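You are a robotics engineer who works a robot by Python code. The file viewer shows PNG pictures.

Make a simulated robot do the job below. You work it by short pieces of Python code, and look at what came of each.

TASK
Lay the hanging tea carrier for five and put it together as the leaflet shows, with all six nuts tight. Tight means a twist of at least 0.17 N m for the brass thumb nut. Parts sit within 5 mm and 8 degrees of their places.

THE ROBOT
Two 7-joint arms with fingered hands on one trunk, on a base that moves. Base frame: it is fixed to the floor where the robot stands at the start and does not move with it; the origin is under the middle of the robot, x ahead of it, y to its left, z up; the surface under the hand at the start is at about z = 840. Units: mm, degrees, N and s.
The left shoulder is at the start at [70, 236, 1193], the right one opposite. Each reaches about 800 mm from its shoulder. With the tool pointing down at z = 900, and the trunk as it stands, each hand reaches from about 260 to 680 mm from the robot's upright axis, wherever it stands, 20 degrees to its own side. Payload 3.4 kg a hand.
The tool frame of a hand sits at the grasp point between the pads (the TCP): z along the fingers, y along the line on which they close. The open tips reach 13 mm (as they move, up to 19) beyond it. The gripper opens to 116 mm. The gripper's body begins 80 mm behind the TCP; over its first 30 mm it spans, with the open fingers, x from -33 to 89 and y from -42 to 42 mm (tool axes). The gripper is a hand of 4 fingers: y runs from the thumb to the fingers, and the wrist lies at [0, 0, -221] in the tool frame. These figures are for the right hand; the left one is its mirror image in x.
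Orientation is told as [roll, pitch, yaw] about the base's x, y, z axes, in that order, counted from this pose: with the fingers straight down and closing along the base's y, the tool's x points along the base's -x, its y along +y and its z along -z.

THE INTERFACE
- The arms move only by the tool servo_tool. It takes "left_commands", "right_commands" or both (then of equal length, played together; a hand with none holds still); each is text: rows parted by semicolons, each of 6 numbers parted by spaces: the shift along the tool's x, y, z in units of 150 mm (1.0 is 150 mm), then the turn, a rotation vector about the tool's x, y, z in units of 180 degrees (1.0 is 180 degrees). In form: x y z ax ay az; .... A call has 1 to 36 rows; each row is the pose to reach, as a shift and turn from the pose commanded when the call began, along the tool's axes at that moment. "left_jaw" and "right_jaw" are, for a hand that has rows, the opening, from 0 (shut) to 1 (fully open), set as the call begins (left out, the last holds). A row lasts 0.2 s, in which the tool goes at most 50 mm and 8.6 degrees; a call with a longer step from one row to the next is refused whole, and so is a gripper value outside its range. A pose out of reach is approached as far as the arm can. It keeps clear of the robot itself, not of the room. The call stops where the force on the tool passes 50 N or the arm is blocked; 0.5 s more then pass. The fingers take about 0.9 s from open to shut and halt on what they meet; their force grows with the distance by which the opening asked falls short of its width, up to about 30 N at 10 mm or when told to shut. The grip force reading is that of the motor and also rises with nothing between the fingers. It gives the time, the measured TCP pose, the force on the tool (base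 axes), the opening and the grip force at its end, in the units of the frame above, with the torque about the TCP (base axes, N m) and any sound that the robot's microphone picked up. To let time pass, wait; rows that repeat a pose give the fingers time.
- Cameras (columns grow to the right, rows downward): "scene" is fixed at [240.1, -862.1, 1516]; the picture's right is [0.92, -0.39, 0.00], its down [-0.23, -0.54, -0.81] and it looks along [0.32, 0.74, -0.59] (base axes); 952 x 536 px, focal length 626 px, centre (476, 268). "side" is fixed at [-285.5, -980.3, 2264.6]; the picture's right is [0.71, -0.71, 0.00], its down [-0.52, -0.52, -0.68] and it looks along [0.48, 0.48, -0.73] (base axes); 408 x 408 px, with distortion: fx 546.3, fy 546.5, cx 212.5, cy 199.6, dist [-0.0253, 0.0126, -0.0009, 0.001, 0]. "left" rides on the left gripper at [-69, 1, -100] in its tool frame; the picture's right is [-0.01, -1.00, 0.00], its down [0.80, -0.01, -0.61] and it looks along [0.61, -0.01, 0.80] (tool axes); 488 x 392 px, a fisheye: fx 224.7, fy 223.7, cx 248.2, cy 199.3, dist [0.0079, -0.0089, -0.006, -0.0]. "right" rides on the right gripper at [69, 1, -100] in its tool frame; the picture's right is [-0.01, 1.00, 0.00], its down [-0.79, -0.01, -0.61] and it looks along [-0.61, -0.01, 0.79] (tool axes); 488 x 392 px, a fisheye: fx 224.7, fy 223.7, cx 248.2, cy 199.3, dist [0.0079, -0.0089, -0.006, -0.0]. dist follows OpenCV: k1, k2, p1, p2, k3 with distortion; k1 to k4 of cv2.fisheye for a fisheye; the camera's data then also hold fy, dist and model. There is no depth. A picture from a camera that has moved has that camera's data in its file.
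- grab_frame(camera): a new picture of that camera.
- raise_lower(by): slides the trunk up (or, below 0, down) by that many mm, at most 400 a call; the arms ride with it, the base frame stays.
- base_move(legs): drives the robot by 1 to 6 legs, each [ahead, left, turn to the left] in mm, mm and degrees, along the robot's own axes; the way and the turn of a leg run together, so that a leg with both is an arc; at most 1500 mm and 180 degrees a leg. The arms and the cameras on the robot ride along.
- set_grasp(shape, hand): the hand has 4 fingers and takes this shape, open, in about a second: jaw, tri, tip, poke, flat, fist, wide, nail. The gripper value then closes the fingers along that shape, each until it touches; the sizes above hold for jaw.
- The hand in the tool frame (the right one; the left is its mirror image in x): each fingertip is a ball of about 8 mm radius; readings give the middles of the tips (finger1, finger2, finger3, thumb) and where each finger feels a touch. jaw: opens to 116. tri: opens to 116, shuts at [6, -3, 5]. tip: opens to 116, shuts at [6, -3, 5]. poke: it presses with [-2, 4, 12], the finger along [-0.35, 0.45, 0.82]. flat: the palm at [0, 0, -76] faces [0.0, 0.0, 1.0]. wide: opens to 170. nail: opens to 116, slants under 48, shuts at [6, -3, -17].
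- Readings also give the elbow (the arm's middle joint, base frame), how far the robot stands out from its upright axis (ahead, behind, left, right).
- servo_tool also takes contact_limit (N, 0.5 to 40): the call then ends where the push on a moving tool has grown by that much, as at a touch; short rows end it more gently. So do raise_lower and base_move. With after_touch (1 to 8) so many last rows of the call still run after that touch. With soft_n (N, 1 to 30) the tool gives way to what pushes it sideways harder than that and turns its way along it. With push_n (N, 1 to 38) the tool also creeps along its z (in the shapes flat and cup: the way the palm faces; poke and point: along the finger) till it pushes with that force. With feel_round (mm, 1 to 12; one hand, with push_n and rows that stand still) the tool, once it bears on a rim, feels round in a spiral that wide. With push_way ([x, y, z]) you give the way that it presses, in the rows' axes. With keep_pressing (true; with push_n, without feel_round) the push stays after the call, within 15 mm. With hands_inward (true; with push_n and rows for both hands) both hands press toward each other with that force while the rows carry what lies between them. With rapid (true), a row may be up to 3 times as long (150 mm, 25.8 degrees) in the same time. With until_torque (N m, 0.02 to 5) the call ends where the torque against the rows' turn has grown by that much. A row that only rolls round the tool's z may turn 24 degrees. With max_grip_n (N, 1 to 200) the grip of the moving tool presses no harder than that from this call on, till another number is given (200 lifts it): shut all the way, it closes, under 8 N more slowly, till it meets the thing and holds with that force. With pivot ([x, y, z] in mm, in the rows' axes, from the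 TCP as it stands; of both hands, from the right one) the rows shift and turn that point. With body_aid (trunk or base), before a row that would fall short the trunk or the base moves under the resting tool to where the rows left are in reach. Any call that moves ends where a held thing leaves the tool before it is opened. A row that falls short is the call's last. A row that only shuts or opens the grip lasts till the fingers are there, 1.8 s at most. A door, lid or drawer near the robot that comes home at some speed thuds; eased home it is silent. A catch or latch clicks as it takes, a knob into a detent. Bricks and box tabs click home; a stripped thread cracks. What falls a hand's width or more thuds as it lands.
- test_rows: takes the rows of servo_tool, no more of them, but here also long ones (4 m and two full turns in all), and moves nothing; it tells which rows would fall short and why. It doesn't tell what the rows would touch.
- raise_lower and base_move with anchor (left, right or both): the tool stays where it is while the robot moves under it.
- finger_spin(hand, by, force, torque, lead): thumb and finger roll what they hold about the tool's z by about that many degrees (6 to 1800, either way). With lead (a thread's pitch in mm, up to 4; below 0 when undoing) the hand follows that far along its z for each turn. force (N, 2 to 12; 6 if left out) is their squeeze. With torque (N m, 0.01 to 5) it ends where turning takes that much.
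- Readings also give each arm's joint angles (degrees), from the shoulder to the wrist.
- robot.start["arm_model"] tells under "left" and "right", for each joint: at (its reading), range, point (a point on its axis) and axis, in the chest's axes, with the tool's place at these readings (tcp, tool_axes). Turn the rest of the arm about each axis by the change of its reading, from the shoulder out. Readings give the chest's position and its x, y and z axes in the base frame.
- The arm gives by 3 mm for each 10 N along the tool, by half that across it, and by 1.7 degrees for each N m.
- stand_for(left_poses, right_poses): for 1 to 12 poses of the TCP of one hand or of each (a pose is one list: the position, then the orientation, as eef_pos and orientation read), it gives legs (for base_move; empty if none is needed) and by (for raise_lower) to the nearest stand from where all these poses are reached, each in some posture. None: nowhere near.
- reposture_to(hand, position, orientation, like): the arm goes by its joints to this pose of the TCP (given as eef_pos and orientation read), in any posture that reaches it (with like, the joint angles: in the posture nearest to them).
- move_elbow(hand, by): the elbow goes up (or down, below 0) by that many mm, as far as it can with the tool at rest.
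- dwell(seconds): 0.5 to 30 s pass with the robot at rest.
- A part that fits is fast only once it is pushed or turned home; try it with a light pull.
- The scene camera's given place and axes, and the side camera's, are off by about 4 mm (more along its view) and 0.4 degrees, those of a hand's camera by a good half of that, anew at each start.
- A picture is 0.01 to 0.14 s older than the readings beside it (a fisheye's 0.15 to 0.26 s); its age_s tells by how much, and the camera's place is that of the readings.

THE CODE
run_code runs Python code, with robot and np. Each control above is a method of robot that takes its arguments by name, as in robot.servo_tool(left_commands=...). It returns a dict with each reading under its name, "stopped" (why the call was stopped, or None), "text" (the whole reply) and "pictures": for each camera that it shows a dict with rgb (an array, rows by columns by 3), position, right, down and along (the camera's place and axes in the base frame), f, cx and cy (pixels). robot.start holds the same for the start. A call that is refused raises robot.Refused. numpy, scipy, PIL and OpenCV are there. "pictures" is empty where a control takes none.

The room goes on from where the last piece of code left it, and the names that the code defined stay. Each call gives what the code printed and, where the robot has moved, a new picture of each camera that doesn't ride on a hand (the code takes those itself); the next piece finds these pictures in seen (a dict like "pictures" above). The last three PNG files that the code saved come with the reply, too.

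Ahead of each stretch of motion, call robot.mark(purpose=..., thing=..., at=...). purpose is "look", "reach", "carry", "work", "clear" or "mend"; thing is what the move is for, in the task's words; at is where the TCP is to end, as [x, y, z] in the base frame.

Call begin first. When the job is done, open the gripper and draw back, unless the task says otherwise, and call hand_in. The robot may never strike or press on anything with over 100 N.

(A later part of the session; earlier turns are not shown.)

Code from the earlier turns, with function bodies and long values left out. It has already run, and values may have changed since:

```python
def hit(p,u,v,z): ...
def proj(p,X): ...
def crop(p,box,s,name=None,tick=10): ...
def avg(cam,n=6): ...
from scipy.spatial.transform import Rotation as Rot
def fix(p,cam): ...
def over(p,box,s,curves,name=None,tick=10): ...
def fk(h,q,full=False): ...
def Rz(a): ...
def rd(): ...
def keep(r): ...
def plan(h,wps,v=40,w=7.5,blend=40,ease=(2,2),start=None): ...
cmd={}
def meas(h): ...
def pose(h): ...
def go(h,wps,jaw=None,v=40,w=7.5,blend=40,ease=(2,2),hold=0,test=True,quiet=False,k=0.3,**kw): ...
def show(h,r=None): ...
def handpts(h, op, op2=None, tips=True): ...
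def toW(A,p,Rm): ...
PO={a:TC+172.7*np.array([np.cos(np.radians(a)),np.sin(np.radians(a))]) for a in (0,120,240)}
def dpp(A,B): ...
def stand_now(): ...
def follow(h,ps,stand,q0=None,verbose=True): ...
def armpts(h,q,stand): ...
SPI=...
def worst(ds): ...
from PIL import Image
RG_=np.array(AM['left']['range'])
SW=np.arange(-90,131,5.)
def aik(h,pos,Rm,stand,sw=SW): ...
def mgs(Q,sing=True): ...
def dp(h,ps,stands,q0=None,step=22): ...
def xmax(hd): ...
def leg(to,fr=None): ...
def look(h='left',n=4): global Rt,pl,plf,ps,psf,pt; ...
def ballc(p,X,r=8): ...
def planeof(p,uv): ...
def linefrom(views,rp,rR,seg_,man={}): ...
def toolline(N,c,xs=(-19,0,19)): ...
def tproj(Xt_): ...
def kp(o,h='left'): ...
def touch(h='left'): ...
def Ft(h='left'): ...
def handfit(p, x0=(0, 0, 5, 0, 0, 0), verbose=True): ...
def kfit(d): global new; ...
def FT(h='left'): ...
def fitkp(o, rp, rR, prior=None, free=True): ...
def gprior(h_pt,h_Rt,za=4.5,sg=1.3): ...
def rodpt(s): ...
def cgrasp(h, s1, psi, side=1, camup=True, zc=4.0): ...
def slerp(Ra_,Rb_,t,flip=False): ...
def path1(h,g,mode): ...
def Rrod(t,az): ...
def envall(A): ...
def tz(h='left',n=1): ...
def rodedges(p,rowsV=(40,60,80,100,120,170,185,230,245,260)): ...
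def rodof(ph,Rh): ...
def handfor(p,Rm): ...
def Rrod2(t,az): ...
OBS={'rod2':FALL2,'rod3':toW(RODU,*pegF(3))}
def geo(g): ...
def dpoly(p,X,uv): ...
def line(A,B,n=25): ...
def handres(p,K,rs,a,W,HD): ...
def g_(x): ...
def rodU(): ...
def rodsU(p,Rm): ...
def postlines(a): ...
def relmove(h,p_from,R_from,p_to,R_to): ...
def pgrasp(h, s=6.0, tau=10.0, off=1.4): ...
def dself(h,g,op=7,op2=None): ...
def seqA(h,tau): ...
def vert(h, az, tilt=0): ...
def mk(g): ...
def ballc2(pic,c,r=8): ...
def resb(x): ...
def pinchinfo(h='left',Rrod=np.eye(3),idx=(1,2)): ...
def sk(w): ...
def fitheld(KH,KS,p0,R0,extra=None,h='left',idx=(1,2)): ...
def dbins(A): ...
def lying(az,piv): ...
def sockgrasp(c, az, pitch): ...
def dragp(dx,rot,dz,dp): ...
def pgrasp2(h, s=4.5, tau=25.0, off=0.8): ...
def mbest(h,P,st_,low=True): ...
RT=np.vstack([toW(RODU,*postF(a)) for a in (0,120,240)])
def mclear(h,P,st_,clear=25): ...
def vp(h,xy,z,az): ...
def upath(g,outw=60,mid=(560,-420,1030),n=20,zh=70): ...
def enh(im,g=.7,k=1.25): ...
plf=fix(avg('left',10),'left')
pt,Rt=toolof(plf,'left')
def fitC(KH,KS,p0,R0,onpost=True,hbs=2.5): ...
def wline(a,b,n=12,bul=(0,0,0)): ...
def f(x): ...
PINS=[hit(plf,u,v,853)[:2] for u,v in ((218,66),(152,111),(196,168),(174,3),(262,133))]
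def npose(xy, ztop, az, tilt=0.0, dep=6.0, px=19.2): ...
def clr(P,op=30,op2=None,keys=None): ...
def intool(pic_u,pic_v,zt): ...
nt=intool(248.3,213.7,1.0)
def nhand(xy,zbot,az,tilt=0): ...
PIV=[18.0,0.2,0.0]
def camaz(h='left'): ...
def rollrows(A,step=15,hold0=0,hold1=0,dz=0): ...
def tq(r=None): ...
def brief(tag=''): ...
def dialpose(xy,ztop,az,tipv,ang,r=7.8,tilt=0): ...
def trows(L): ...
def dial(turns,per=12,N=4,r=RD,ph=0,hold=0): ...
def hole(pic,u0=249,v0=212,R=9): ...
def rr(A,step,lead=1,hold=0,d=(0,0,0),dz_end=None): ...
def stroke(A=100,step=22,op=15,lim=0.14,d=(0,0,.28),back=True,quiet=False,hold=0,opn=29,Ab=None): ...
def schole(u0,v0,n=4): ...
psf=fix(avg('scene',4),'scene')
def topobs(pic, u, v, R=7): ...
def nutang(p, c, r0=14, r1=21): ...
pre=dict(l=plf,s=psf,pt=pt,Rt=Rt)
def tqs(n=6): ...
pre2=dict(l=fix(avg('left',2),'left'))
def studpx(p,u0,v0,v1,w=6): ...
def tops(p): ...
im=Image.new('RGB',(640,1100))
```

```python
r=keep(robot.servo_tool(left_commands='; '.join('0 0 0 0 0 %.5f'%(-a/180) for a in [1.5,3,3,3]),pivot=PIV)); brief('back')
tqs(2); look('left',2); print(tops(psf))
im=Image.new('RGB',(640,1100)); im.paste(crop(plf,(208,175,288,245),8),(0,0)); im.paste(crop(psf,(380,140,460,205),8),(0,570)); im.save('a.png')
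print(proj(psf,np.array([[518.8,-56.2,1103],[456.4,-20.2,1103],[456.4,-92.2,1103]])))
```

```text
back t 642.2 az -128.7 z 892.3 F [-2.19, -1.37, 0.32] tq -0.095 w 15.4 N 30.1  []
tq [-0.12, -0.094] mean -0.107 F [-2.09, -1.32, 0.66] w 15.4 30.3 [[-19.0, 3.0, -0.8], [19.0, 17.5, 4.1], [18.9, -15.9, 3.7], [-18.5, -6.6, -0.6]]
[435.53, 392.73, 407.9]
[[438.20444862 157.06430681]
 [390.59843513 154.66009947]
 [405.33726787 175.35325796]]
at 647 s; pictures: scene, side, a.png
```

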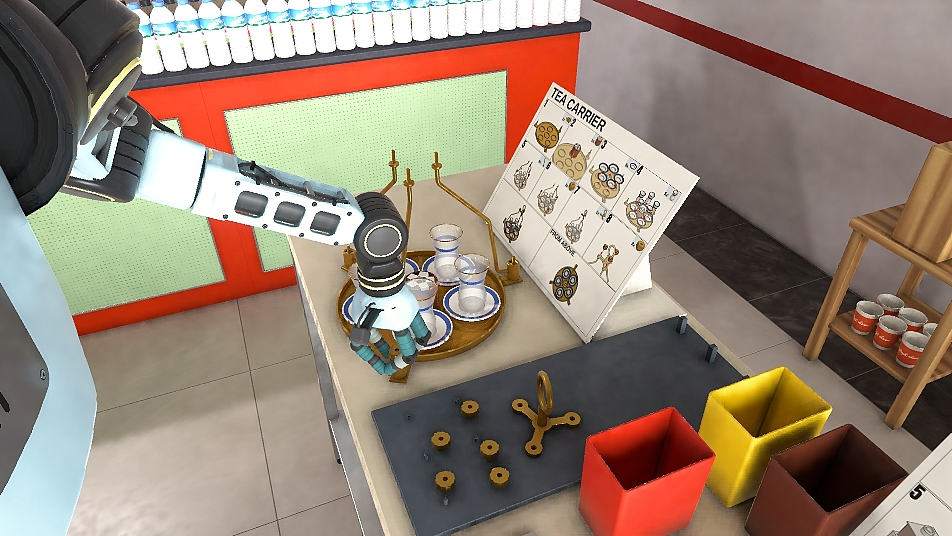

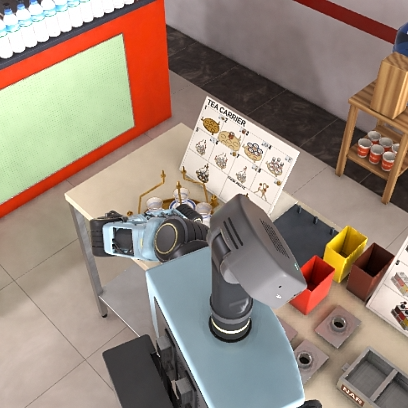

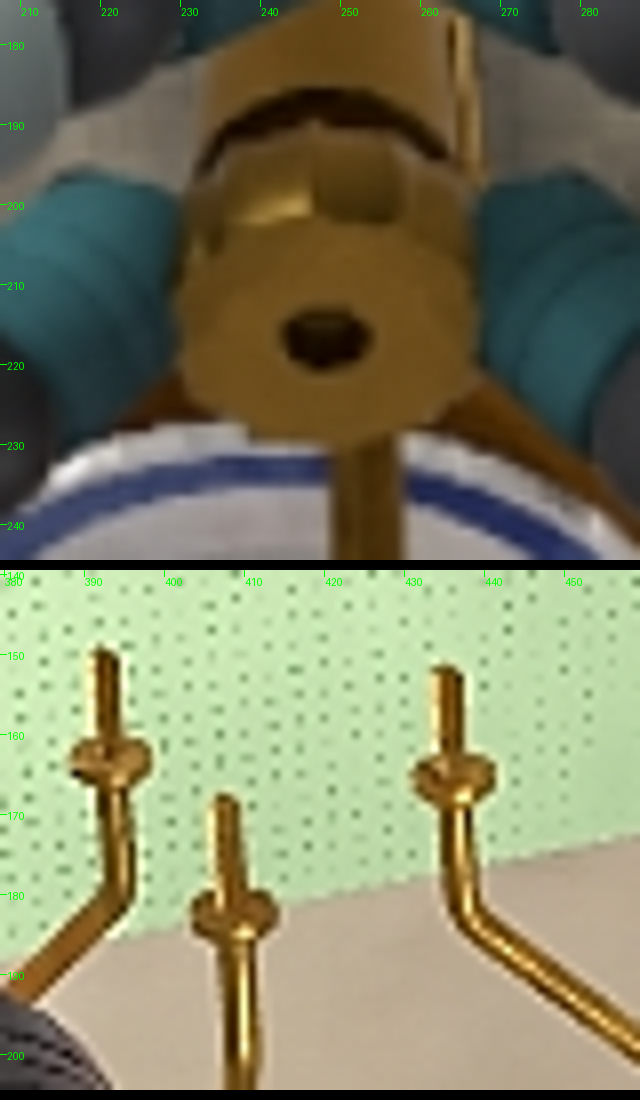

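```python
print(tops(fix(avg('scene',1),'scene')))
r=keep(robot.servo_tool(left_commands='; '.join('0 0 0 0 0 %.5f'%(-a/180) for a in [1.5,1.5,1.5]),pivot=PIV)); brief('back')
print(tops(r['pictures']['scene']) if 'scene' in r['pictures'] else r['pictures'].keys())
tqs(1); print(tops(fix(avg('scene',2),'scene')))
```

```text
[435.54, 392.69, 407.15]
back t 650.5 az -127.4 z 892.5 F [-1.61, -2.0, -0.8] tq -0.081 w 15.4 N 30.2  []
dict_keys([])
tq [-0.078] mean -0.078 F [-2.02, -1.85, -1.32] w 15.4 30.0 [[-19.0, 3.0, -0.8], [19.0, 17.5, 4.1], [18.9, -15.9, 3.7], [-18.5, -6.6, -0.6]]
[435.54, 392.73, 405.95]
at 653 s; pictures: scene, side
```

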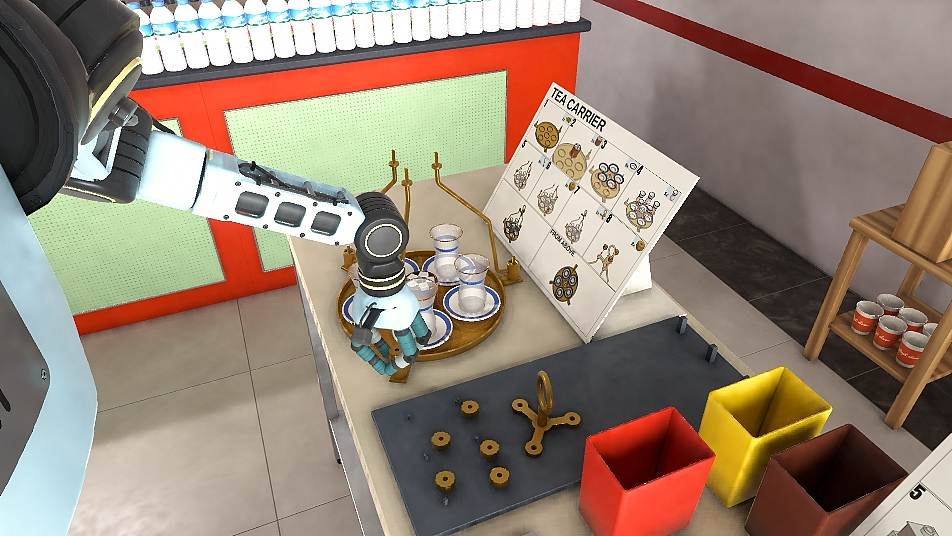

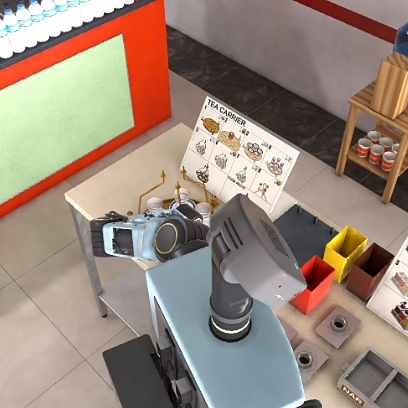

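```python
robot.mark(purpose='clear',thing='brass thumb nut on the near rod',at=[379,-221,892])
r=keep(robot.servo_tool(left_commands='0 0 0 0 0 0; 0 0 0 0 0 0',left_jaw=34/116)); brief('open')
cmd.clear(); look('left',3); print(tops(psf)); tqs(2)
```

```text
open t 655.0 az -127.2 z 891.9 F [-0.79, -0.95, -0.43] tq -0.031 w 34.2 N 0.1  []
[435.53, 392.72, 405.32]
tq [-0.01, -0.011] mean -0.010 F [0.39, -0.34, 0.1] w 33.9 0.2 [[-19.5, 25.0, 4.4], [18.5, 24.8, 5.0], [19.6, -25.0, 5.0], [-18.7, -24.4, 3.9]]
at 656 s; pictures: scene, side
```

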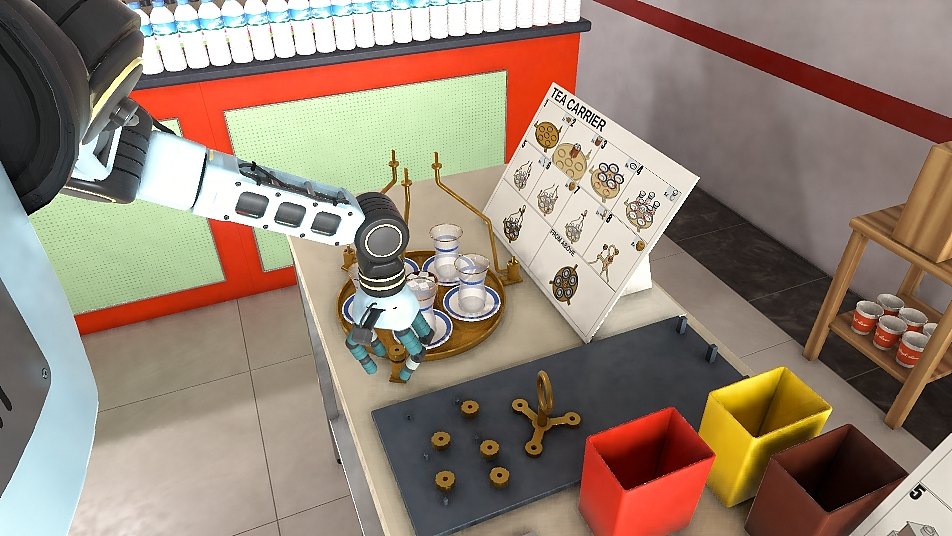

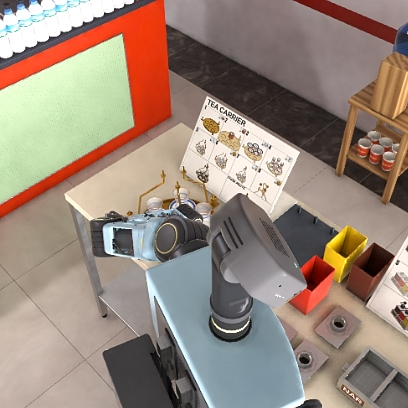

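```python
print(OBS.keys(),RT.shape,nt,SW[:3],SW[-3:],len(SW),RG_)
NUTS_left={'n2':(455.7,-322.9),'n3':(400.5,-357.5),'n4':(452.7,-394.2),'n5':(384.5,-415.6),'n6':(447,-436.8)}
def sp(xy,z,az,tilt=0):
    Rm=vert('left',az,tilt); return np.array([xy[0],xy[1],z])-Rm@[18,0.2,0],Rm
import itertools,time
t0=time.time(); res=[]
for hd,y,cz in itertools.product([0,-15,-30],[-340,-280,-220,-160,-100],[1300,1360,1425]):
    st=(xmax(hd)-5,y,hd,cz)
    mB=min(mclear('left',sp(PO[120],892,a),st) for a in (167,117,67))
    mA=min(mclear('left',sp(PO[0],892,a),st) for a in (47,-3,-53))
    mP=max(mclear('left',sp(NUTS_left['n2'],865,a),st) for a in (0,))
    mQ=max(mclear('left',sp(NUTS_left['n5'],865,a),st) for a in (0,))
    res.append((hd,y,cz,round(mB),round(mA),round(mP),round(mQ)))
for r_ in sorted(res,key=lambda r:-min(r[3:6]))[:25]: print(r_)
print(time.time()-t0)
```

```text
dict_keys(['rod3', 'rod1', 'rod2']) (342, 4) [17.9893718   0.54696991  1.        ] [-90. -85. -80.] [120. 125. 130.] 45 [[ -66.  170.]
 [ -23.  147.]
 [-147.  147.]
 [   2.  144.]
 [-164.  164.]
 [-115.  115.]
 [-172.  172.]]
(-30, -280, 1300, 23, 30, 46, 45)
(-30, -220, 1300, 18, 35, 45, 40)
(-30, -160, 1300, 13, 33, 44, 26)
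(-30, -100, 1300, 10, 27, 30, -99)
(-15, -340, 1300, 24, -50, 46, 43)
(-15, -280, 1300, 24, -50, 46, 31)
(-15, -220, 1300, 20, -50, 34, 16)
(-15, -160, 1300, 16, -50, 19, -50)
(-30, -340, 1300, 27, -50, 38, 40)
(-30, -340, 1360, 26, -50, 44, 44)
(-30, -280, 1360, 24, -50, 49, 47)
(-30, -220, 1360, 22, -50, 50, 35)
(-30, -160, 1360, 22, -50, 37, 19)
(-30, -100, 1360, 20, -50, 11, -99)
(0, -340, 1300, 33, -99, 38, 24)
(0, -340, 1360, 37, -99, 33, 21)
(0, -340, 1425, 39, -99, 25, 14)
(0, -280, 1300, 29, -99, 26, 11)
(0, -280, 1360, 37, -99, 20, 6)
(0, -280, 1425, 37, -99, 3, -99)
(0, -220, 1300, 24, -99, 11, -50)
(0, -220, 1360, 33, -99, 2, -99)
(0, -220, 1425, 37, -99, -99, -99)
(0, -160, 1300, 22, -99, -99, -99)
(0, -160, 1360, 31, -99, -99, -99)
0.5512490272521973
at 656 s; pictures: none, as the robot has not moved
```

```python
def rng_(a,b,s=10): return np.linspace(a,b,int(abs(b-a)/s)+2)
for st in [(xmax(-30)-5,-280,-30,1300),(xmax(-30)-5,-280,-30,1360),(xmax(-15)-5,-280,-15,1360),(xmax(0)-5,-280,0,1400),(xmax(-19)-5,-400,-19,1400),(xmax(-19)-5,-200,-19,1400),(xmax(-30)-5,-340,-30,1400)]:
    print(np.round(st))
    for nm,xy,a0 in (('B',PO[120],120),('A',PO[0],0)):
        ps=[sp(xy,892,a) for a in rng_(a0+47,a0-53)]
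        v,Q=dp('left',ps,st)
        if Q is None: print('  ',nm,v); continue
        print('  ',nm,round(v),Q[0].round(),Q[-1].round(),'arm clr',round(min(dpp(armpts('left',q,st),RT) for q in Q)))
```

```text
[ -11. -280.  -30. 1300.]
   B 24 [  63.  123. -115.  118. -101.   41.  104.] [  62.  120. -113.  113.  -95.   42.   -1.] arm clr 90
   A 30 [  76.   65. -109.   58.  -77.   61.  -22.] [  78.   62. -111.   60.  -78.   60. -118.] arm clr 28
[ -11. -280.  -30. 1360.]
   B 25 [ -29.  111.  -55.  109. -105.    4.  134.] [-34. 111. -50. 104. -46.   5. -24.] arm clr 90
   A 19 [ 59.  56. -92.  44. -81.  59. -28.] [  61.   55.  -94.   46.  -82.   58. -123.] arm clr 30
[   5. -280.  -15. 1360.]
   B 24 [ -36.   35.   24.  109. -138.   84.   85.] [ -37.   50.   18.  103. -128.   75.   -9.] arm clr 91
   A -99
[  32. -280.    0. 1400.]
   B 24 [ -13.   44.   -8.   99. -140.   78.   89.] [  -7.   44.  -11.   93. -138.   78.  -13.] arm clr 91
   A -99
[   0. -400.  -19. 1400.]
   B 26 [ -30.   30.   41.   82. -138.   79.   56.] [ -25.   35.   38.   75. -137.   78.  -44.] arm clr 90
   A -99
[   0. -200.  -19. 1400.]
   B 24 [ -37.   43.    7.  110. -140.   73.  104.] [ -33.   61.   -4.  105. -128.   62.   13.] arm clr 91
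   A -99
[ -11. -340.  -30. 1400.]
   B 25 [ -41.   20.   48.   92. -138.   78.   62.] [ -38.   25.   47.   86. -136.   77.  -38.] arm clr 90
   A -99
at 656 s; pictures: none, as the robot has not moved
```

```python
def dp2(h,ps,stands,q0=None,step=22,filt=None):
    global aik
    old=aik
    def f(*a,**k):
        Q=old(*a,**k)
        if Q is None: return None
        Q=Q[filt(Q)]
        return Q if len(Q) else None
    aik=f
    try: return dp(h,ps,stands,q0,step)
    finally: aik=old
nf=lambda Q:(Q[:,5]<0)&(Q[:,1]<85)
res=[]
for hd,y,cz in itertools.product([0,-19,-30],[-580,-540,-500,-460,-400,-340,-280],[1200,1250,1300,1360,1425]):
    st=(xmax(hd)-5,y,hd,cz)
    v,Q=dp2('left',[sp(PO[120],892,a) for a in rng_(167,67)],st,filt=nf)
    if Q is not None: res.append((round(v),hd,y,cz,Q[0].round(),Q[-1].round(),round(min(dpp(armpts('left',q,st),RT) for q in Q[::3]))))
for r_ in sorted(res,key=lambda r:-r[0])[:14]: print(r_)
```

```text
(24, -30, -340, 1250, array([ 124.,   38.,  116.,  114., -102.,  -38.,  148.]), array([ 122.,   39.,  117.,  108., -107.,  -39.,   55.]), 68)
(23, -30, -340, 1300, array([ 132.,   51.,  121.,  108., -110.,  -23.,  149.]), array([ 129.,   52.,  124.,  102., -118.,  -25.,   60.]), 84)
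(21, -30, -400, 1300, array([ 116.,   54.,  121.,   96., -107.,  -37.,  151.]), array([ 114.,   54.,  123.,   90., -112.,  -39.,   59.]), 69)
(21, -30, -280, 1300, array([ 144.,   51.,  124.,  118., -105.,   -9.,  143.]), array([ 141.,   51.,  126.,  113., -129.,  -11.,   68.]), 91)
(20, -30, -280, 1250, array([ 141.,   38.,  119.,  124., -109.,  -19.,  150.]), array([ 140.,   39.,  121.,  118., -119.,  -21.,   63.]), 88)
(19, -19, -340, 1250, array([ 119.,   23.,  127.,  115., -101.,  -37.,  153.]), array([ 117.,   23.,  127.,  109., -106.,  -39.,   60.]), 71)
(19, -30, -400, 1250, array([ 125.,   48.,  111.,  102., -112.,  -41.,  153.]), array([ 123.,   49.,  113.,   95., -116.,  -43.,   60.]), 64)
(19, -30, -340, 1200, array([ 130.,   32.,  108.,  118., -110.,  -42.,  153.]), array([ 129.,   33.,  109.,  112., -114.,  -43.,   59.]), 63)
(16, -19, -400, 1250, array([ 118.,   32.,  123.,  104., -110.,  -40.,  156.]), array([ 117.,   33.,  124.,   98., -114.,  -42.,   63.]), 68)
(16, -30, -400, 1200, array([ 132.,   41.,  103.,  105., -117.,  -45.,  156.]), array([ 130.,   43.,  105.,   99., -120.,  -47.,   62.]), 59)
(16, -30, -280, 1200, array([ 138.,   25.,  114.,  128., -111.,  -31.,  155.]), array([ 137.,   27.,  115.,  122., -117.,  -33.,   63.]), 78)
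(15, -19, -280, 1250, array([119.,  12., 132., 124., -92., -36., 151.]), array([118.,  13., 131., 118., -98., -37.,  59.]), 74)
(14, -19, -400, 1300, array([ 114.,   40.,  131.,   99., -110.,  -33.,  156.]), array([ 112.,   40.,  133.,   92., -116.,  -35.,   64.]), 76)
(14, -19, -340, 1200, array([ 126.,   17.,  120.,  119., -109.,  -41.,  158.]), array([ 124.,   18.,  120.,  113., -113.,  -43.,   64.]), 67)
at 656 s; pictures: none, as the robot has not moved
```

```python
def fam(P,st,filt=lambda Q:(Q[:,5]>0)&(Q[:,1]<100),every=3):
    Q=aik('left',*P,st)
    if Q is None: print('   none'); return
    idx=np.arange(len(Q))%len(SW); m=mgs(Q); ok=filt(Q)&(m>3)&(idx%every==0)
    for q,i,mm in zip(Q[ok],idx[ok],m[ok]):
        e=fk('left',q,True)[2][3]@Rz(st[2]).T+[st[0]+2,st[1],st[3]]
        print('   sw',SW[i],q.round(),'m',round(mm),'elbow',e.round(),'clr',round(dpp(armpts('left',q,st),RT)))
st=(xmax(-30)-5,-300,-30,1310)
for nm,P in (('B167',sp(PO[120],892,167)),('B67',sp(PO[120],892,67)),('A47',sp(PO[0],892,47)),('A-53',sp(PO[0],892,-53)),('n3',sp(NUTS_left['n3'],865,120)),('n2',sp(NUTS_left['n2'],865,30))):
    print(nm); fam(P,st)
```

```text
B167
   sw -60.0 [ -25.    5.   63.  114. -154.  105.   54.] m 10 elbow [ 103.  -33. 1061.] clr 91
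   sw -45.0 [ -37.   12.   58.  114. -143.   98.   64.] m 17 elbow [  81.   13. 1091.] clr 91
   sw -30.0 [ -48.   19.   53.  114. -133.   90.   73.] m 18 elbow [  72.   55. 1130.] clr 92
   sw -15.0 [ -59.   27.   50.  114. -125.   81.   80.] m 7 elbow [  75.   92. 1175.] clr 92
   sw 90.0 [158.  59. 115. 114.   0.   5.  29.] m 12 elbow [ 338.   60. 1414.] clr 91
   sw 105.0 [138.  53. 125. 114.  74.  13. -36.] m 22 elbow [ 379.   17. 1408.] clr 91
   sw 120.0 [122.  45. 129. 114.  89.  25. -42.] m 18 elbow [ 411.  -28. 1389.] clr 83
B67
   sw -60.0 [ -23.   11.   62.  108. -154.  104.  -46.] m 10 elbow [ 126.  -17. 1062.] clr 88
   sw -45.0 [ -35.   17.   57.  108. -142.   98.  -36.] m 17 elbow [ 106.   26. 1092.] clr 90
   sw -30.0 [ -46.   24.   53.  108. -132.   90.  -27.] m 20 elbow [  97.   67. 1130.] clr 90
   sw -15.0 [ -57.   32.   50.  108. -123.   81.  -20.] m 9 elbow [  99.  101. 1175.] clr 90
   sw 90.0 [155.  60. 119. 108.   0.   9. -69.] m 15 elbow [ 345.   56. 1409.] clr 90
   sw 105.0 [ 135.   53.  127.  108.   58.   15. -118.] m 20 elbow [ 383.   14. 1403.] clr 88
   sw 120.0 [ 120.   45.  130.  108.   79.   26. -130.] m 17 elbow [ 413.  -30. 1385.] clr 80
A47
   sw -60.0 [  27.   38.    9.   54. -152.   91.  -40.] m 12 elbow [ 358.  -42. 1132.] clr -31
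   sw -45.0 [  26.   45.   -4.   54. -139.   87.  -35.] m 25 elbow [ 360.  -19. 1148.] clr -21
   sw -30.0 [  28.   52.  -18.   54. -126.   83.  -31.] m 32 elbow [ 3.650e+02 -1.000e+00  1.168e+03] clr -8
   sw -15.0 [  34.   58.  -36.   54. -113.   77.  -28.] m 32 elbow [ 373.   11. 1192.] clr 6
   sw 0.0 [  45.   63.  -59.   54. -100.   71.  -26.] m 32 elbow [ 382.   16. 1218.] clr 17
   sw 15.0 [ 61.  65. -86.  54. -86.  64. -25.] m 30 elbow [ 392.   15. 1244.] clr 26
   sw 30.0 [  77.   64. -114.   54.  -72.   58.  -27.] m 31 elbow [ 403.    6. 1267.] clr 34
   sw 45.0 [  90.   60. -139.   54.  -56.   52.  -30.] m 8 elbow [ 414.  -10. 1288.] clr 41
A-53
   sw -60.0 [  27.   36.    7.   57. -152.   92. -137.] m 12 elbow [ 357.  -50. 1127.] clr -38
   sw -45.0 [  27.   43.   -6.   57. -139.   88. -131.] m 25 elbow [ 361.  -26. 1144.] clr -30
   sw -30.0 [  29.   51.  -21.   57. -126.   83. -127.] m 32 elbow [ 367.   -7. 1166.] clr -17
   sw -15.0 [  36.   57.  -39.   57. -113.   77. -123.] m 35 elbow [ 376.    5. 1191.] clr -4
   sw 0.0 [  47.   62.  -62.   57. -100.   71. -121.] m 33 elbow [ 386.   11. 1218.] clr 9
   sw 15.0 [  63.   64.  -89.   57.  -87.   64. -121.] m 31 elbow [ 397.    8. 1245.] clr 20
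   sw 30.0 [  80.   62. -117.   57.  -73.   57. -122.] m 30 elbow [ 408.   -2. 1271.] clr 30
   sw 45.0 [  91.   58. -140.   57.  -57.   51. -126.] m 7 elbow [ 419.  -19. 1292.] clr 39
n3
   sw -60.0 [   6.   25.  -32.  109. -156.  100.   97.] m 8 elbow [ 261.  -67. 1059.] clr 87
   sw -45.0 [  15.   35.  -44.  109. -145.   94.  107.] m 19 elbow [ 307.  -48. 1087.] clr 74
   sw -30.0 [  28.   43.  -60.  109. -135.   87.  116.] m 28 elbow [ 350.  -41. 1124.] clr 48
   sw -15.0 [  45.   47.  -80.  109. -127.   78.  123.] m 35 elbow [ 387.  -47. 1166.] clr 31
   sw 0.0 [  63.   47. -102.  109. -119.   68.  130.] m 35 elbow [ 416.  -64. 1212.] clr 44
   sw 15.0 [  80.   42. -121.  109. -112.   58.  136.] m 26 elbow [ 435.  -92. 1258.] clr 77
   sw 30.0 [  93.   34. -137.  109. -106.   47.  140.] m 10 elbow [ 442. -129. 1301.] clr 114
n2
   sw -60.0 [  10.   23.  -21.   99. -155.   99.   -7.] m 9 elbow [ 278.  -79. 1063.] clr 56
   sw -45.0 [  16.   34.  -33.   99. -143.   94.    2.] m 21 elbow [ 314.  -53. 1090.] clr 46
   sw -30.0 [  26.   43.  -48.   99. -133.   86.   10.] m 29 elbow [ 349.  -37. 1125.] clr 25
   sw -15.0 [  40.   49.  -68.   99. -123.   78.   17.] m 37 elbow [ 381.  -33. 1166.] clr 13
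   sw 0.0 [  59.   51.  -91.   99. -114.   68.   22.] m 44 elbow [ 408.  -42. 1210.] clr 26
   sw 15.0 [  77.   49. -114.   99. -106.   58.   26.] m 33 elbow [ 428.  -62. 1254.] clr 54
   sw 30.0 [  91.   42. -133.   99.  -97.   48.   29.] m 14 elbow [ 439.  -92. 1294.] clr 85
at 656 s; pictures: none, as the robot has not moved
```

```python
print(PINS)
PINS2=[(377,-368),(447,-368),(448,-298),(376,-436),(375,-297)]
def pickclr(name,az,left=None):
    left=left or NUTS_left; xy=left[name]; P=sp(xy,865,az); tips=[]
    for x,ys in ((19,(19,25)),(-19,(5,12,19,25))):
        for y in ys:
            for s in (-1,1): tips.append((P[0]+P[1]@[x,s*y,5])[:2])
    tips=np.array(tips); d=min(np.linalg.norm(tips-p,axis=1).min()-11 for p in PINS2)
    for k,p in left.items():
        if k!=name: d=min(d,np.linalg.norm(tips-p,axis=1).min()-19.5)
    return min(d,dpp(toW(handpts('left',34),*P),SPI))
for k in NUTS_left: print(k,{a:round(pickclr(k,a)) for a in range(-165,181,15)})
st0=stand_now()
for az in (180,150,120,90): print(az); fam(sp(NUTS_left['n3'],960,az),st0)
```

```text
[array([ 376.55999439, -367.54912078]), array([ 447.48508539, -368.05976343]), array([ 447.58506254, -297.88248058]), array([ 376.3126684 , -436.41465688]), array([ 374.8863251 , -297.40230234])]
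n2 {-165: -9, -150: -6, -135: -10, -120: -4, -105: -2, -90: -3, -75: -7, -60: -6, -45: 4, -30: 5, -15: 0, 0: -4, 15: -10, 30: -4, 45: 2, 60: 8, 75: 4, 90: 1, 105: 1, 120: 1, 135: 3, 150: 7, 165: 4, 180: -2}
n3 {-165: 1, -150: -1, -135: -3, -120: 2, -105: 4, -90: 1, -75: -6, -60: -9, -45: -8, -30: -2, -15: 0, 0: -1, 15: -5, 30: -4, 45: 7, 60: 2, 75: 2, 90: -1, 105: -8, 120: -7, 135: -1, 150: 5, 165: 6, 180: 3}
n4 {-165: -9, -150: -5, -135: -16, -120: -16, -105: -14, -90: -14, -75: -16, -60: -16, -45: -16, -30: -10, -15: -9, 0: -7, 15: -8, 30: -8, 45: -8, 60: -16, 75: -12, 90: -3, 105: -5, 120: 1, 135: 4, 150: 2, 165: -1, 180: -4}
n5 {-165: 4, -150: 8, -135: 6, -120: 4, -105: 4, -90: 6, -75: 8, -60: 3, -45: -2, -30: -6, -15: -8, 0: -3, 15: 2, 30: -1, 45: -3, 60: -5, 75: -4, 90: 0, 105: -4, 120: -3, 135: -7, 150: -8, 165: -6, 180: -1}
n6 {-165: 2, -150: 6, -135: 14, -120: 19, -105: 21, -90: 23, -75: 19, -60: 14, -45: 7, -30: 2, -15: -1, 0: 0, 15: 3, 30: -5, 45: -16, 60: -16, 75: -14, 90: -14, 105: -16, 120: -16, 135: -5, 150: 3, 165: -1, 180: -1}
180
   sw -60.0 [ -27.   11.   29.  116. -159.   96.   89.] m 5 elbow [  78. -372. 1176.] clr 234
   sw -45.0 [ -33.   23.   23.  116. -149.   91.  100.] m 15 elbow [  81. -318. 1202.] clr 234
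   sw -30.0 [ -38.   35.   19.  116. -141.   84.  110.] m 23 elbow [  95. -271. 1237.] clr 234
   sw -15.0 [ -44.   48.   15.  116. -133.   75.  119.] m 22 elbow [ 120. -235. 1277.] clr 233
   sw 0.0 [ -49.   61.   13.  116. -127.   66.  127.] m 17 elbow [ 153. -211. 1320.] clr 231
   sw 15.0 [ -57.   74.   13.  116. -122.   56.  135.] m 9 elbow [ 194. -201. 1363.] clr 230
   sw 30.0 [  87.   94. -138.  116. -118.   46.  143.] m 9 elbow [ 237. -206. 1403.] clr 230
150
   sw -60.0 [ -26.   11.   30.  115. -158.   96.   58.] m 6 elbow [  81. -372. 1175.] clr 225
   sw -45.0 [ -32.   23.   25.  115. -149.   91.   68.] m 15 elbow [  82. -319. 1201.] clr 225
   sw -30.0 [ -38.   35.   20.  115. -140.   84.   78.] m 24 elbow [  95. -272. 1236.] clr 225
   sw -15.0 [ -44.   47.   17.  115. -133.   75.   87.] m 22 elbow [ 118. -235. 1276.] clr 224
   sw 0.0 [ -50.   60.   15.  115. -126.   66.   95.] m 16 elbow [ 150. -211. 1320.] clr 223
   sw 15.0 [ -58.   73.   16.  115. -121.   56.  103.] m 8 elbow [ 189. -200. 1363.] clr 222
   sw 30.0 [  89.   95. -139.  115. -117.   46.  110.] m 8 elbow [ 232. -204. 1403.] clr 223
   sw 45.0 [ -36.  100.  -22.  115. -114.   35.  118.] m 15 elbow [ 277. -222. 1438.] clr 224
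120
   sw -60.0 [ -25.   12.   31.  113. -158.   96.   27.] m 6 elbow [  88. -370. 1174.] clr 217
   sw -45.0 [ -31.   23.   25.  113. -148.   91.   37.] m 16 elbow [  88. -318. 1200.] clr 217
   sw -30.0 [ -37.   35.   21.  113. -139.   84.   47.] m 25 elbow [ 100. -272. 1235.] clr 217
   sw -15.0 [ -43.   48.   17.  113. -132.   75.   56.] m 23 elbow [ 122. -235. 1276.] clr 217
   sw 0.0 [ -49.   60.   15.  113. -125.   66.   63.] m 17 elbow [ 153. -211. 1319.] clr 216
   sw 15.0 [ -58.   73.   16.  113. -120.   56.   71.] m 8 elbow [ 191. -200. 1362.] clr 215
   sw 30.0 [  90.   95. -140.  113. -115.   46.   78.] m 7 elbow [ 233. -204. 1403.] clr 215
   sw 45.0 [ -35.  100.  -22.  113. -112.   35.   85.] m 15 elbow [ 276. -222. 1438.] clr 216
90
   sw -60.0 [ -23.   13.   30.  112. -158.   96.   -3.] m 6 elbow [  97. -367. 1173.] clr 213
   sw -45.0 [ -30.   25.   25.  112. -148.   91.    7.] m 16 elbow [  97. -315. 1200.] clr 213
   sw -30.0 [ -35.   37.   20.  112. -139.   84.   17.] m 25 elbow [ 108. -270. 1234.] clr 213
   sw -15.0 [ -41.   49.   16.  112. -131.   76.   25.] m 25 elbow [ 130. -235. 1275.] clr 212
   sw 0.0 [ -47.   61.   14.  112. -124.   66.   33.] m 19 elbow [ 160. -211. 1318.] clr 211
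   sw 15.0 [ -55.   74.   14.  112. -118.   56.   40.] m 11 elbow [ 197. -202. 1362.] clr 211
   sw 30.0 [  92.   94. -141.  112. -113.   45.   46.] m 6 elbow [ 238. -206. 1403.] clr 211
   sw 45.0 [ -40.  100.  -17.  112. -109.   34.   53.] m 15 elbow [ 280. -224. 1437.] clr 212
at 656 s; pictures: none, as the robot has not moved
```

```python
q0=np.array(rd()['left_joint angles']); p0,R0=meas('left')
Pa=(np.array([362,-275,960.]),vert('left',-140))
Pb=sp(NUTS_left['n3'],935,160)
qa=follow('left',plan('left',[(p0+[0,0,25],R0),Pa]),st0,verbose=False)[-1][0]
Q=aik('left',*Pb,st0); qb=Q[np.argmin(np.abs(Q-[-40,42,17,115,-136,79,93]).sum(1))]
print(qa.round(),qb.round())
def fkw(q,st):
    o=fk('left',q); return Rz(st[2])@o[0]+[st[0]+2,st[1],st[3]],Rz(st[2])@o[1]
ds=[]
for t in np.linspace(0,1,21):
    q=qa+(qb-qa)*t; P=fkw(q,st0); d=envall(toW(handpts('left',34),*P)); ds.append(d)
    if round(t*20)%2==0: print(round(t,2),P[0].round(),P[1][:,2].round(2),{k:round(v) for k,v in d.items()})
print(worst(ds))
```

```text
[-57.  47.  30. 111.  55. -69. -34.] [ -39.   42.   14.  111. -137.   75.   94.]
0.0 [ 362. -275.  960.] [-0.  0. -1.] {'leaf': 304, 'glass': 105, 'bins': 213, 'table': 103, 'spider': 130, 'rod3': 209, 'rod1': 215, 'rod2': 79}
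0.1 [ 437. -245.  972.] [ 0.33  0.16 -0.93] {'leaf': 246, 'glass': 54, 'bins': 202, 'table': 106, 'spider': 109, 'rod3': 177, 'rod1': 182, 'rod2': 32}
0.2 [ 504. -244. 1008.] [ 0.63  0.2  -0.75] {'leaf': 213, 'glass': 81, 'bins': 198, 'table': 134, 'spider': 104, 'rod3': 142, 'rod1': 168, 'rod2': 57}
0.3 [ 552. -274. 1051.] [ 0.83  0.1  -0.54] {'leaf': 202, 'glass': 123, 'bins': 188, 'table': 172, 'spider': 118, 'rod3': 152, 'rod1': 195, 'rod2': 112}
0.4 [ 573. -328. 1085.] [ 0.92 -0.12 -0.38] {'leaf': 202, 'glass': 179, 'bins': 169, 'table': 198, 'spider': 125, 'rod3': 198, 'rod1': 241, 'rod2': 166}
0.5 [ 565. -392. 1096.] [ 0.87 -0.37 -0.32] {'leaf': 228, 'glass': 221, 'bins': 136, 'table': 201, 'spider': 120, 'rod3': 244, 'rod1': 254, 'rod2': 186}
0.6 [ 534. -445. 1080.] [ 0.73 -0.58 -0.38] {'leaf': 258, 'glass': 233, 'bins': 97, 'table': 193, 'spider': 103, 'rod3': 250, 'rod1': 260, 'rod2': 191}
0.7 [ 491. -472. 1041.] [ 0.52 -0.66 -0.54] {'leaf': 281, 'glass': 235, 'bins': 60, 'table': 161, 'spider': 86, 'rod3': 255, 'rod1': 266, 'rod2': 196}
0.8 [ 446. -463.  993.] [ 0.3  -0.58 -0.75] {'leaf': 288, 'glass': 225, 'bins': 61, 'table': 117, 'spider': 76, 'rod3': 261, 'rod1': 273, 'rod2': 199}
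0.9 [ 409. -419.  952.] [ 0.12 -0.35 -0.93] {'leaf': 283, 'glass': 187, 'bins': 109, 'table': 84, 'spider': 71, 'rod3': 267, 'rod1': 280, 'rod2': 158}
1.0 [ 384. -351.  935.] [ 0. -0. -1.] {'leaf': 285, 'glass': 137, 'bins': 155, 'table': 78, 'spider': 98, 'rod3': 272, 'rod1': 286, 'rod2': 112}
{'leaf': 201, 'glass': 54, 'bins': 57, 'table': 77, 'spider': 69, 'rod3': 141, 'rod1': 168, 'rod2': 32}
at 656 s; pictures: none, as the robot has not moved
```

```python
def ori(Rm): return Rot.from_matrix(Rm@np.diag([-1.,1,-1])).as_euler('xyz',degrees=True).tolist()
print(ori(meas('left')[1]),rd()['left_orientation'])
Pa=(np.array([358,-305,980.]),vert('left',-138)); Pb=sp(NUTS_left['n3'],940,160)
Q=aik('left',*Pb,st0); qb=Q[np.argmin(np.abs(Q-[-40,42,17,115,-136,79,93]).sum(1))]
robot.mark(purpose='clear',thing='brass thumb nut on the near rod',at=Pa[0].tolist())
go('left',[(p0+[-2,-3,32],R0),Pa],v=30,blend=15)
qa=np.array(rd()['left_joint angles']); print(qa)
print(worst([envall(toW(handpts('left',34),*fkw(qa+(qb-qa)*t,st0))) for t in np.linspace(0,1,21)]))
```

```text
[0.30000000000000676, -0.2000000000000003, -127.20000000000003] [0.3, -0.2, -127.2]
t 657.9  | pos [357.1, -305.7, 979.6] ori [-0.1, 0.4, -137.8] F [1.0, 0.1, -0.2] T [0.01, 0.01, 0.02] w 33.9 grip 0.1 q [-52.  37.  32. 119.  47. -80. -33.]
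[-51.8  36.6  31.7 119.1  47.2 -79.8 -33.2]
{'leaf': 213, 'glass': 85, 'bins': 55, 'table': 83, 'spider': 70, 'rod3': 148, 'rod1': 178, 'rod2': 60}
at 658 s; pictures: scene, side
```

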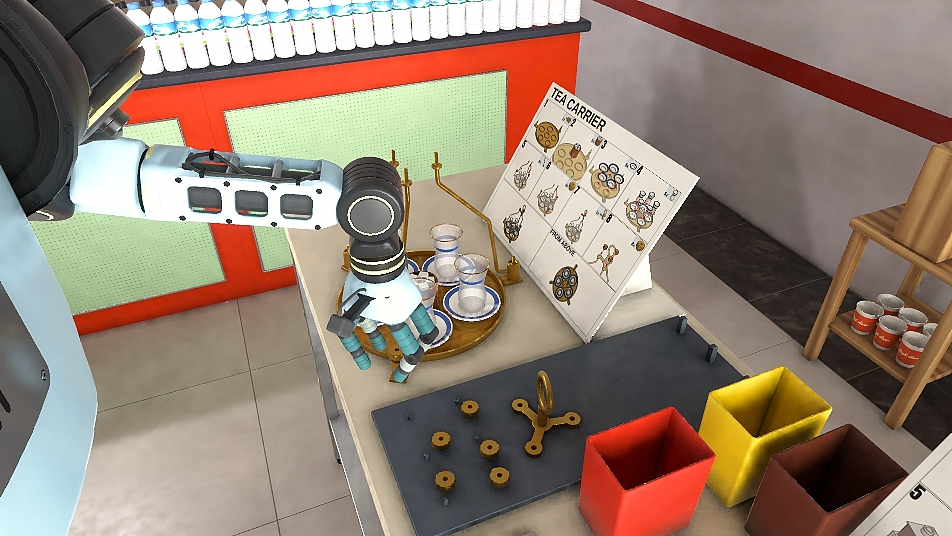

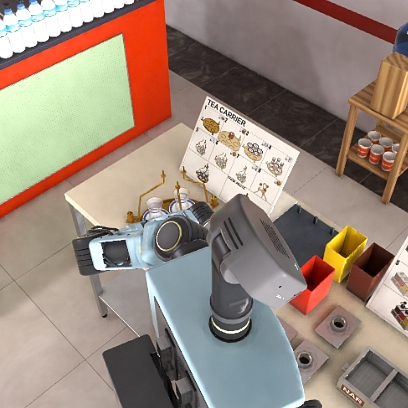

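```python
robot.mark(purpose='reach',thing='brass thumb nut',at=sp(NUTS_left['n3'],865,160)[0].tolist())
try:
    r=keep(robot.reposture_to(hand='left',position=Pb[0].tolist(),orientation=ori(Pb[1]),like=qb.tolist())); cmd.clear(); show('left'); print(r['stopped'])
except robot.Refused as e: print('refused',e)
look('left',3)
over(plf,(124,100,372,300),4,[np.array([[*v,864]]) for v in NUTS_left.values()]+[np.array([[*v,857]]) for v in PINS2],'a.png',tick=20)
```

```text
t 661.9  | pos [384.5, -350.1, 939.6] ori [-0.1, 0.1, 160.2] F [0.2, 0.7, 0.2] T [0.03, -0.02, 0.02] w 33.9 grip 0.1 q [ -41.   43.   15.  112. -137.   75.   94.]
None
at 662 s; pictures: scene, side, a.png
```

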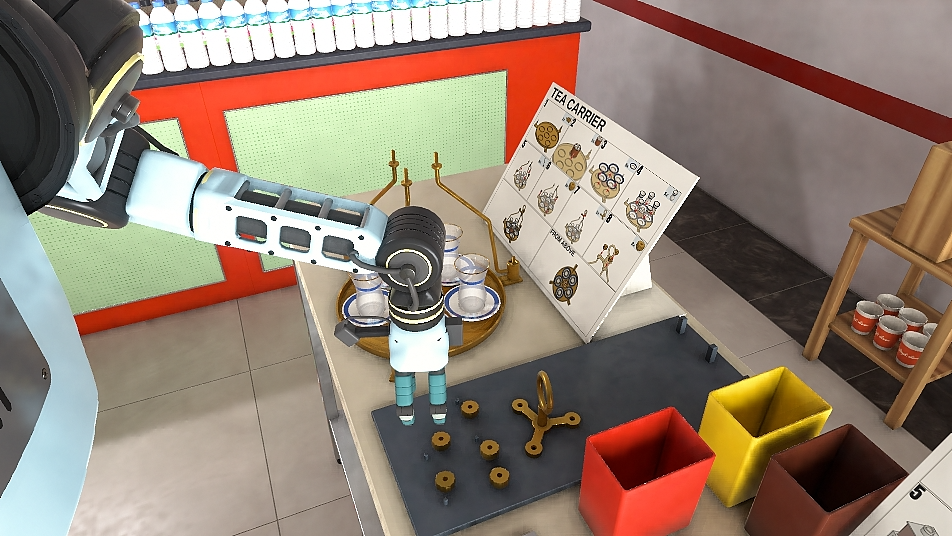

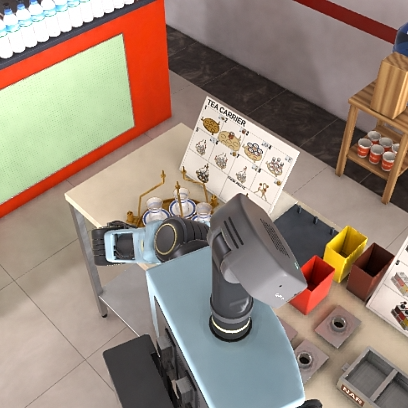

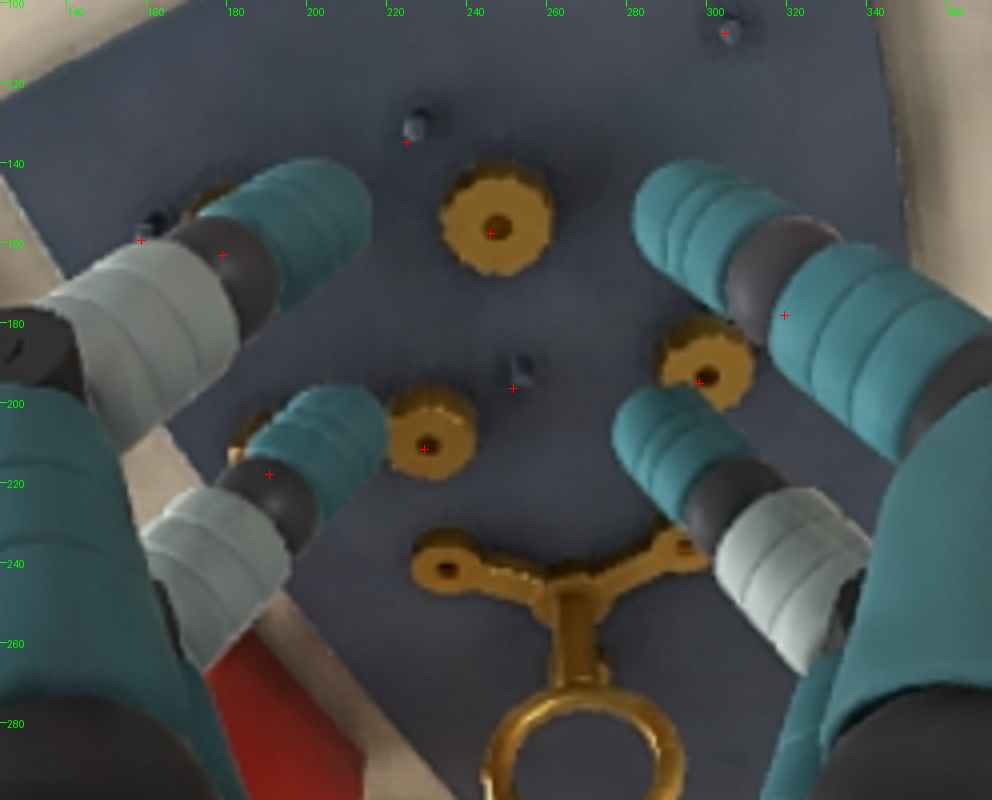

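```python
h_=hole(plf,248,156,7); print(h_); n=hit(plf,h_[0],h_[1],864); print(n,pt,meas('left')[0])
off=meas('left')[0]-pt
P=sp(n[:2]+off[:2],866,160); print(P[0])
go('left',[P],v=22,ease=(1,3),hold=2)
look('left',3); h_=hole(plf,249,212); print(h_,intool(h_[0],h_[1],1.5),pt)
crop(plf,(174,140,324,270),6,'a.png',tick=20)
```

```text
(np.float64(247.9778768956289), np.float64(156.48117752007136), np.int64(38))
[ 399.88036579 -355.50976658  864.        ] [ 383.00093699 -349.08006537  939.95015997] [ 384.5 -350.1  939.6]
[ 384.53336566 -350.18540011  866.        ]
t 663.5  | pos [384.2, -351.8, 866.9] ori [0.0, 0.0, 159.7] F [-0.6, 0.1, 0.2] T [0.0, 0.02, 0.01] w 33.9 grip 0.0 q [ -32.   39.    4.   97. -141.   66.   90.]
      left_mean force: [0.35, -0.37, -0.48]
(np.float64(248.18249273037202), np.float64(211.81660483304924), np.int64(64)) [16.96055634  0.62257507  1.5       ] [ 382.30635807 -350.77095612  865.54469944]
at 664 s; pictures: scene, side, a.png
```

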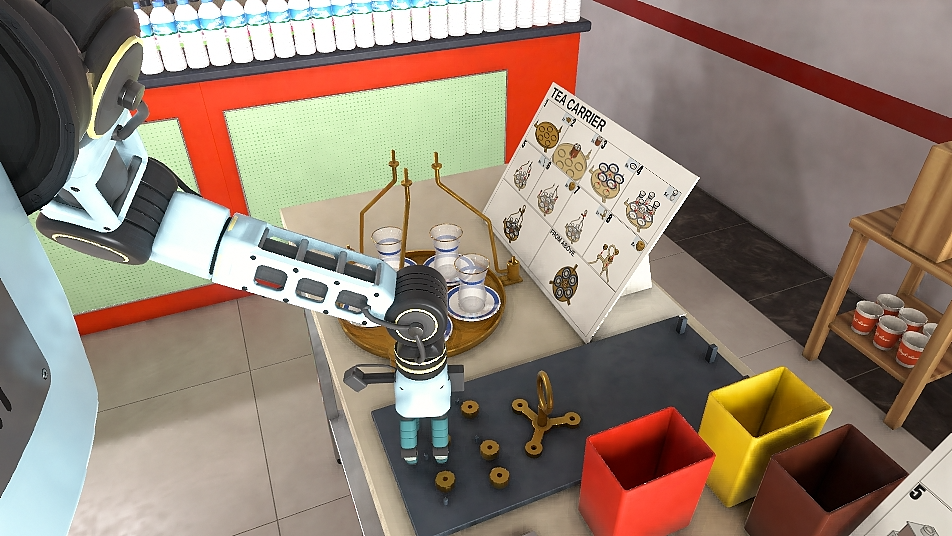

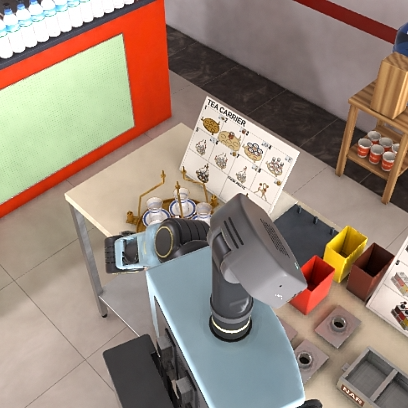

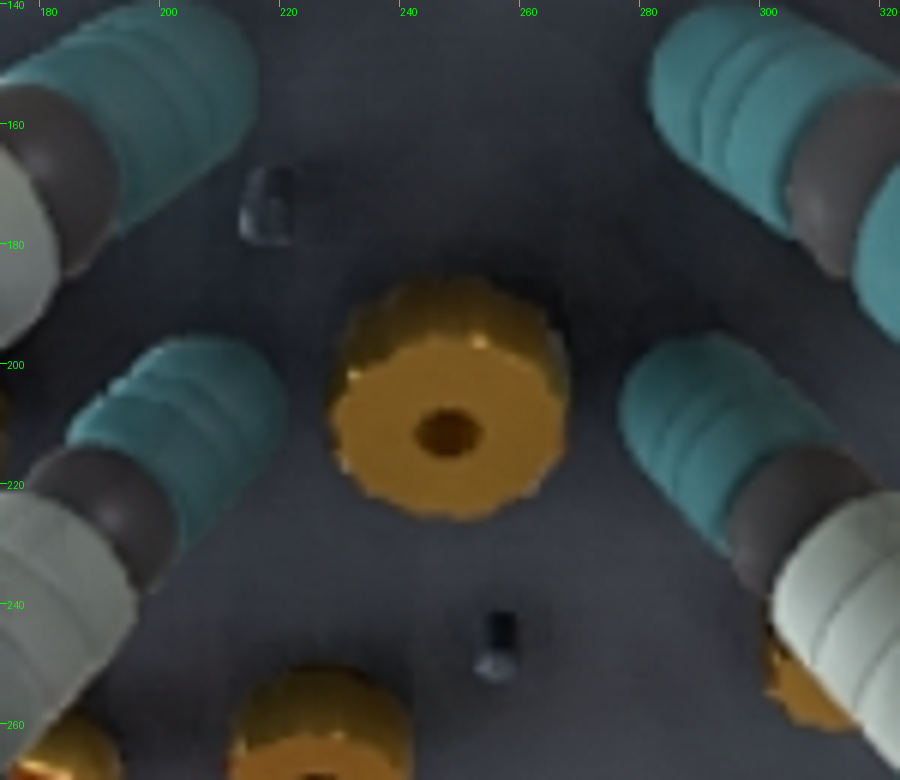

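```python
p,Rm=pose('left')
r=keep(robot.servo_tool(left_commands='; '.join(['%.5f 0 %.5f 0 0 0'%(-1/150,0.6/150)]*3),left_jaw=10/116,max_grip_n=200)); brief('grip'); cmd.clear()
S1=(-11,-280,-30)
robot.mark(purpose='carry',thing='brass thumb nut',at=sp(PO[120],897,165)[0].tolist())
p,Rm=meas('left')
go('left',[(p+[0,0,45],Rm),(np.array([280,-245,965.]),vert('left',174))],v=35,blend=30,ease=(3,2),hold=2)
look('left',2); h_=hole(plf,249,213); print(h_,intool(h_[0],h_[1],1.0)); print(rd()['left_touch'],leg(S1))
crop(plf,(174,140,324,270),6,'a.png',tick=20)
```

```text
grip t 664.7 az 159.7 z 864.6 F [0.27, 0.04, -0.13] tq -0.002 w 17.9 N 24.0  []
t 668.5  | pos [280.7, -244.8, 965.3] ori [0.1, -0.4, 174.1] F [-0.6, 0.2, -0.6] T [0.0, 0.03, 0.0] w 17.9 grip 23.7 q [ -58.   20.   43.  117. -134.   77.   78.]
      left_mean force: [-0.31, 0.22, -0.37] / left_touch: [-, [18.6, 11.6, 3.7], [17.9, -12.3, 4.6], -]
(np.float64(248.88718614718616), np.float64(215.3431168831169), np.int64(68)) [19.27718061  0.18953172  1.        ]
[None, [18.6, 11.6, 3.7], [17.9, -12.3, 4.6], None] [-176.58463321499357, 347.53601439074833, -10.899999999999999]
at 671 s; pictures: scene, side, a.png
```

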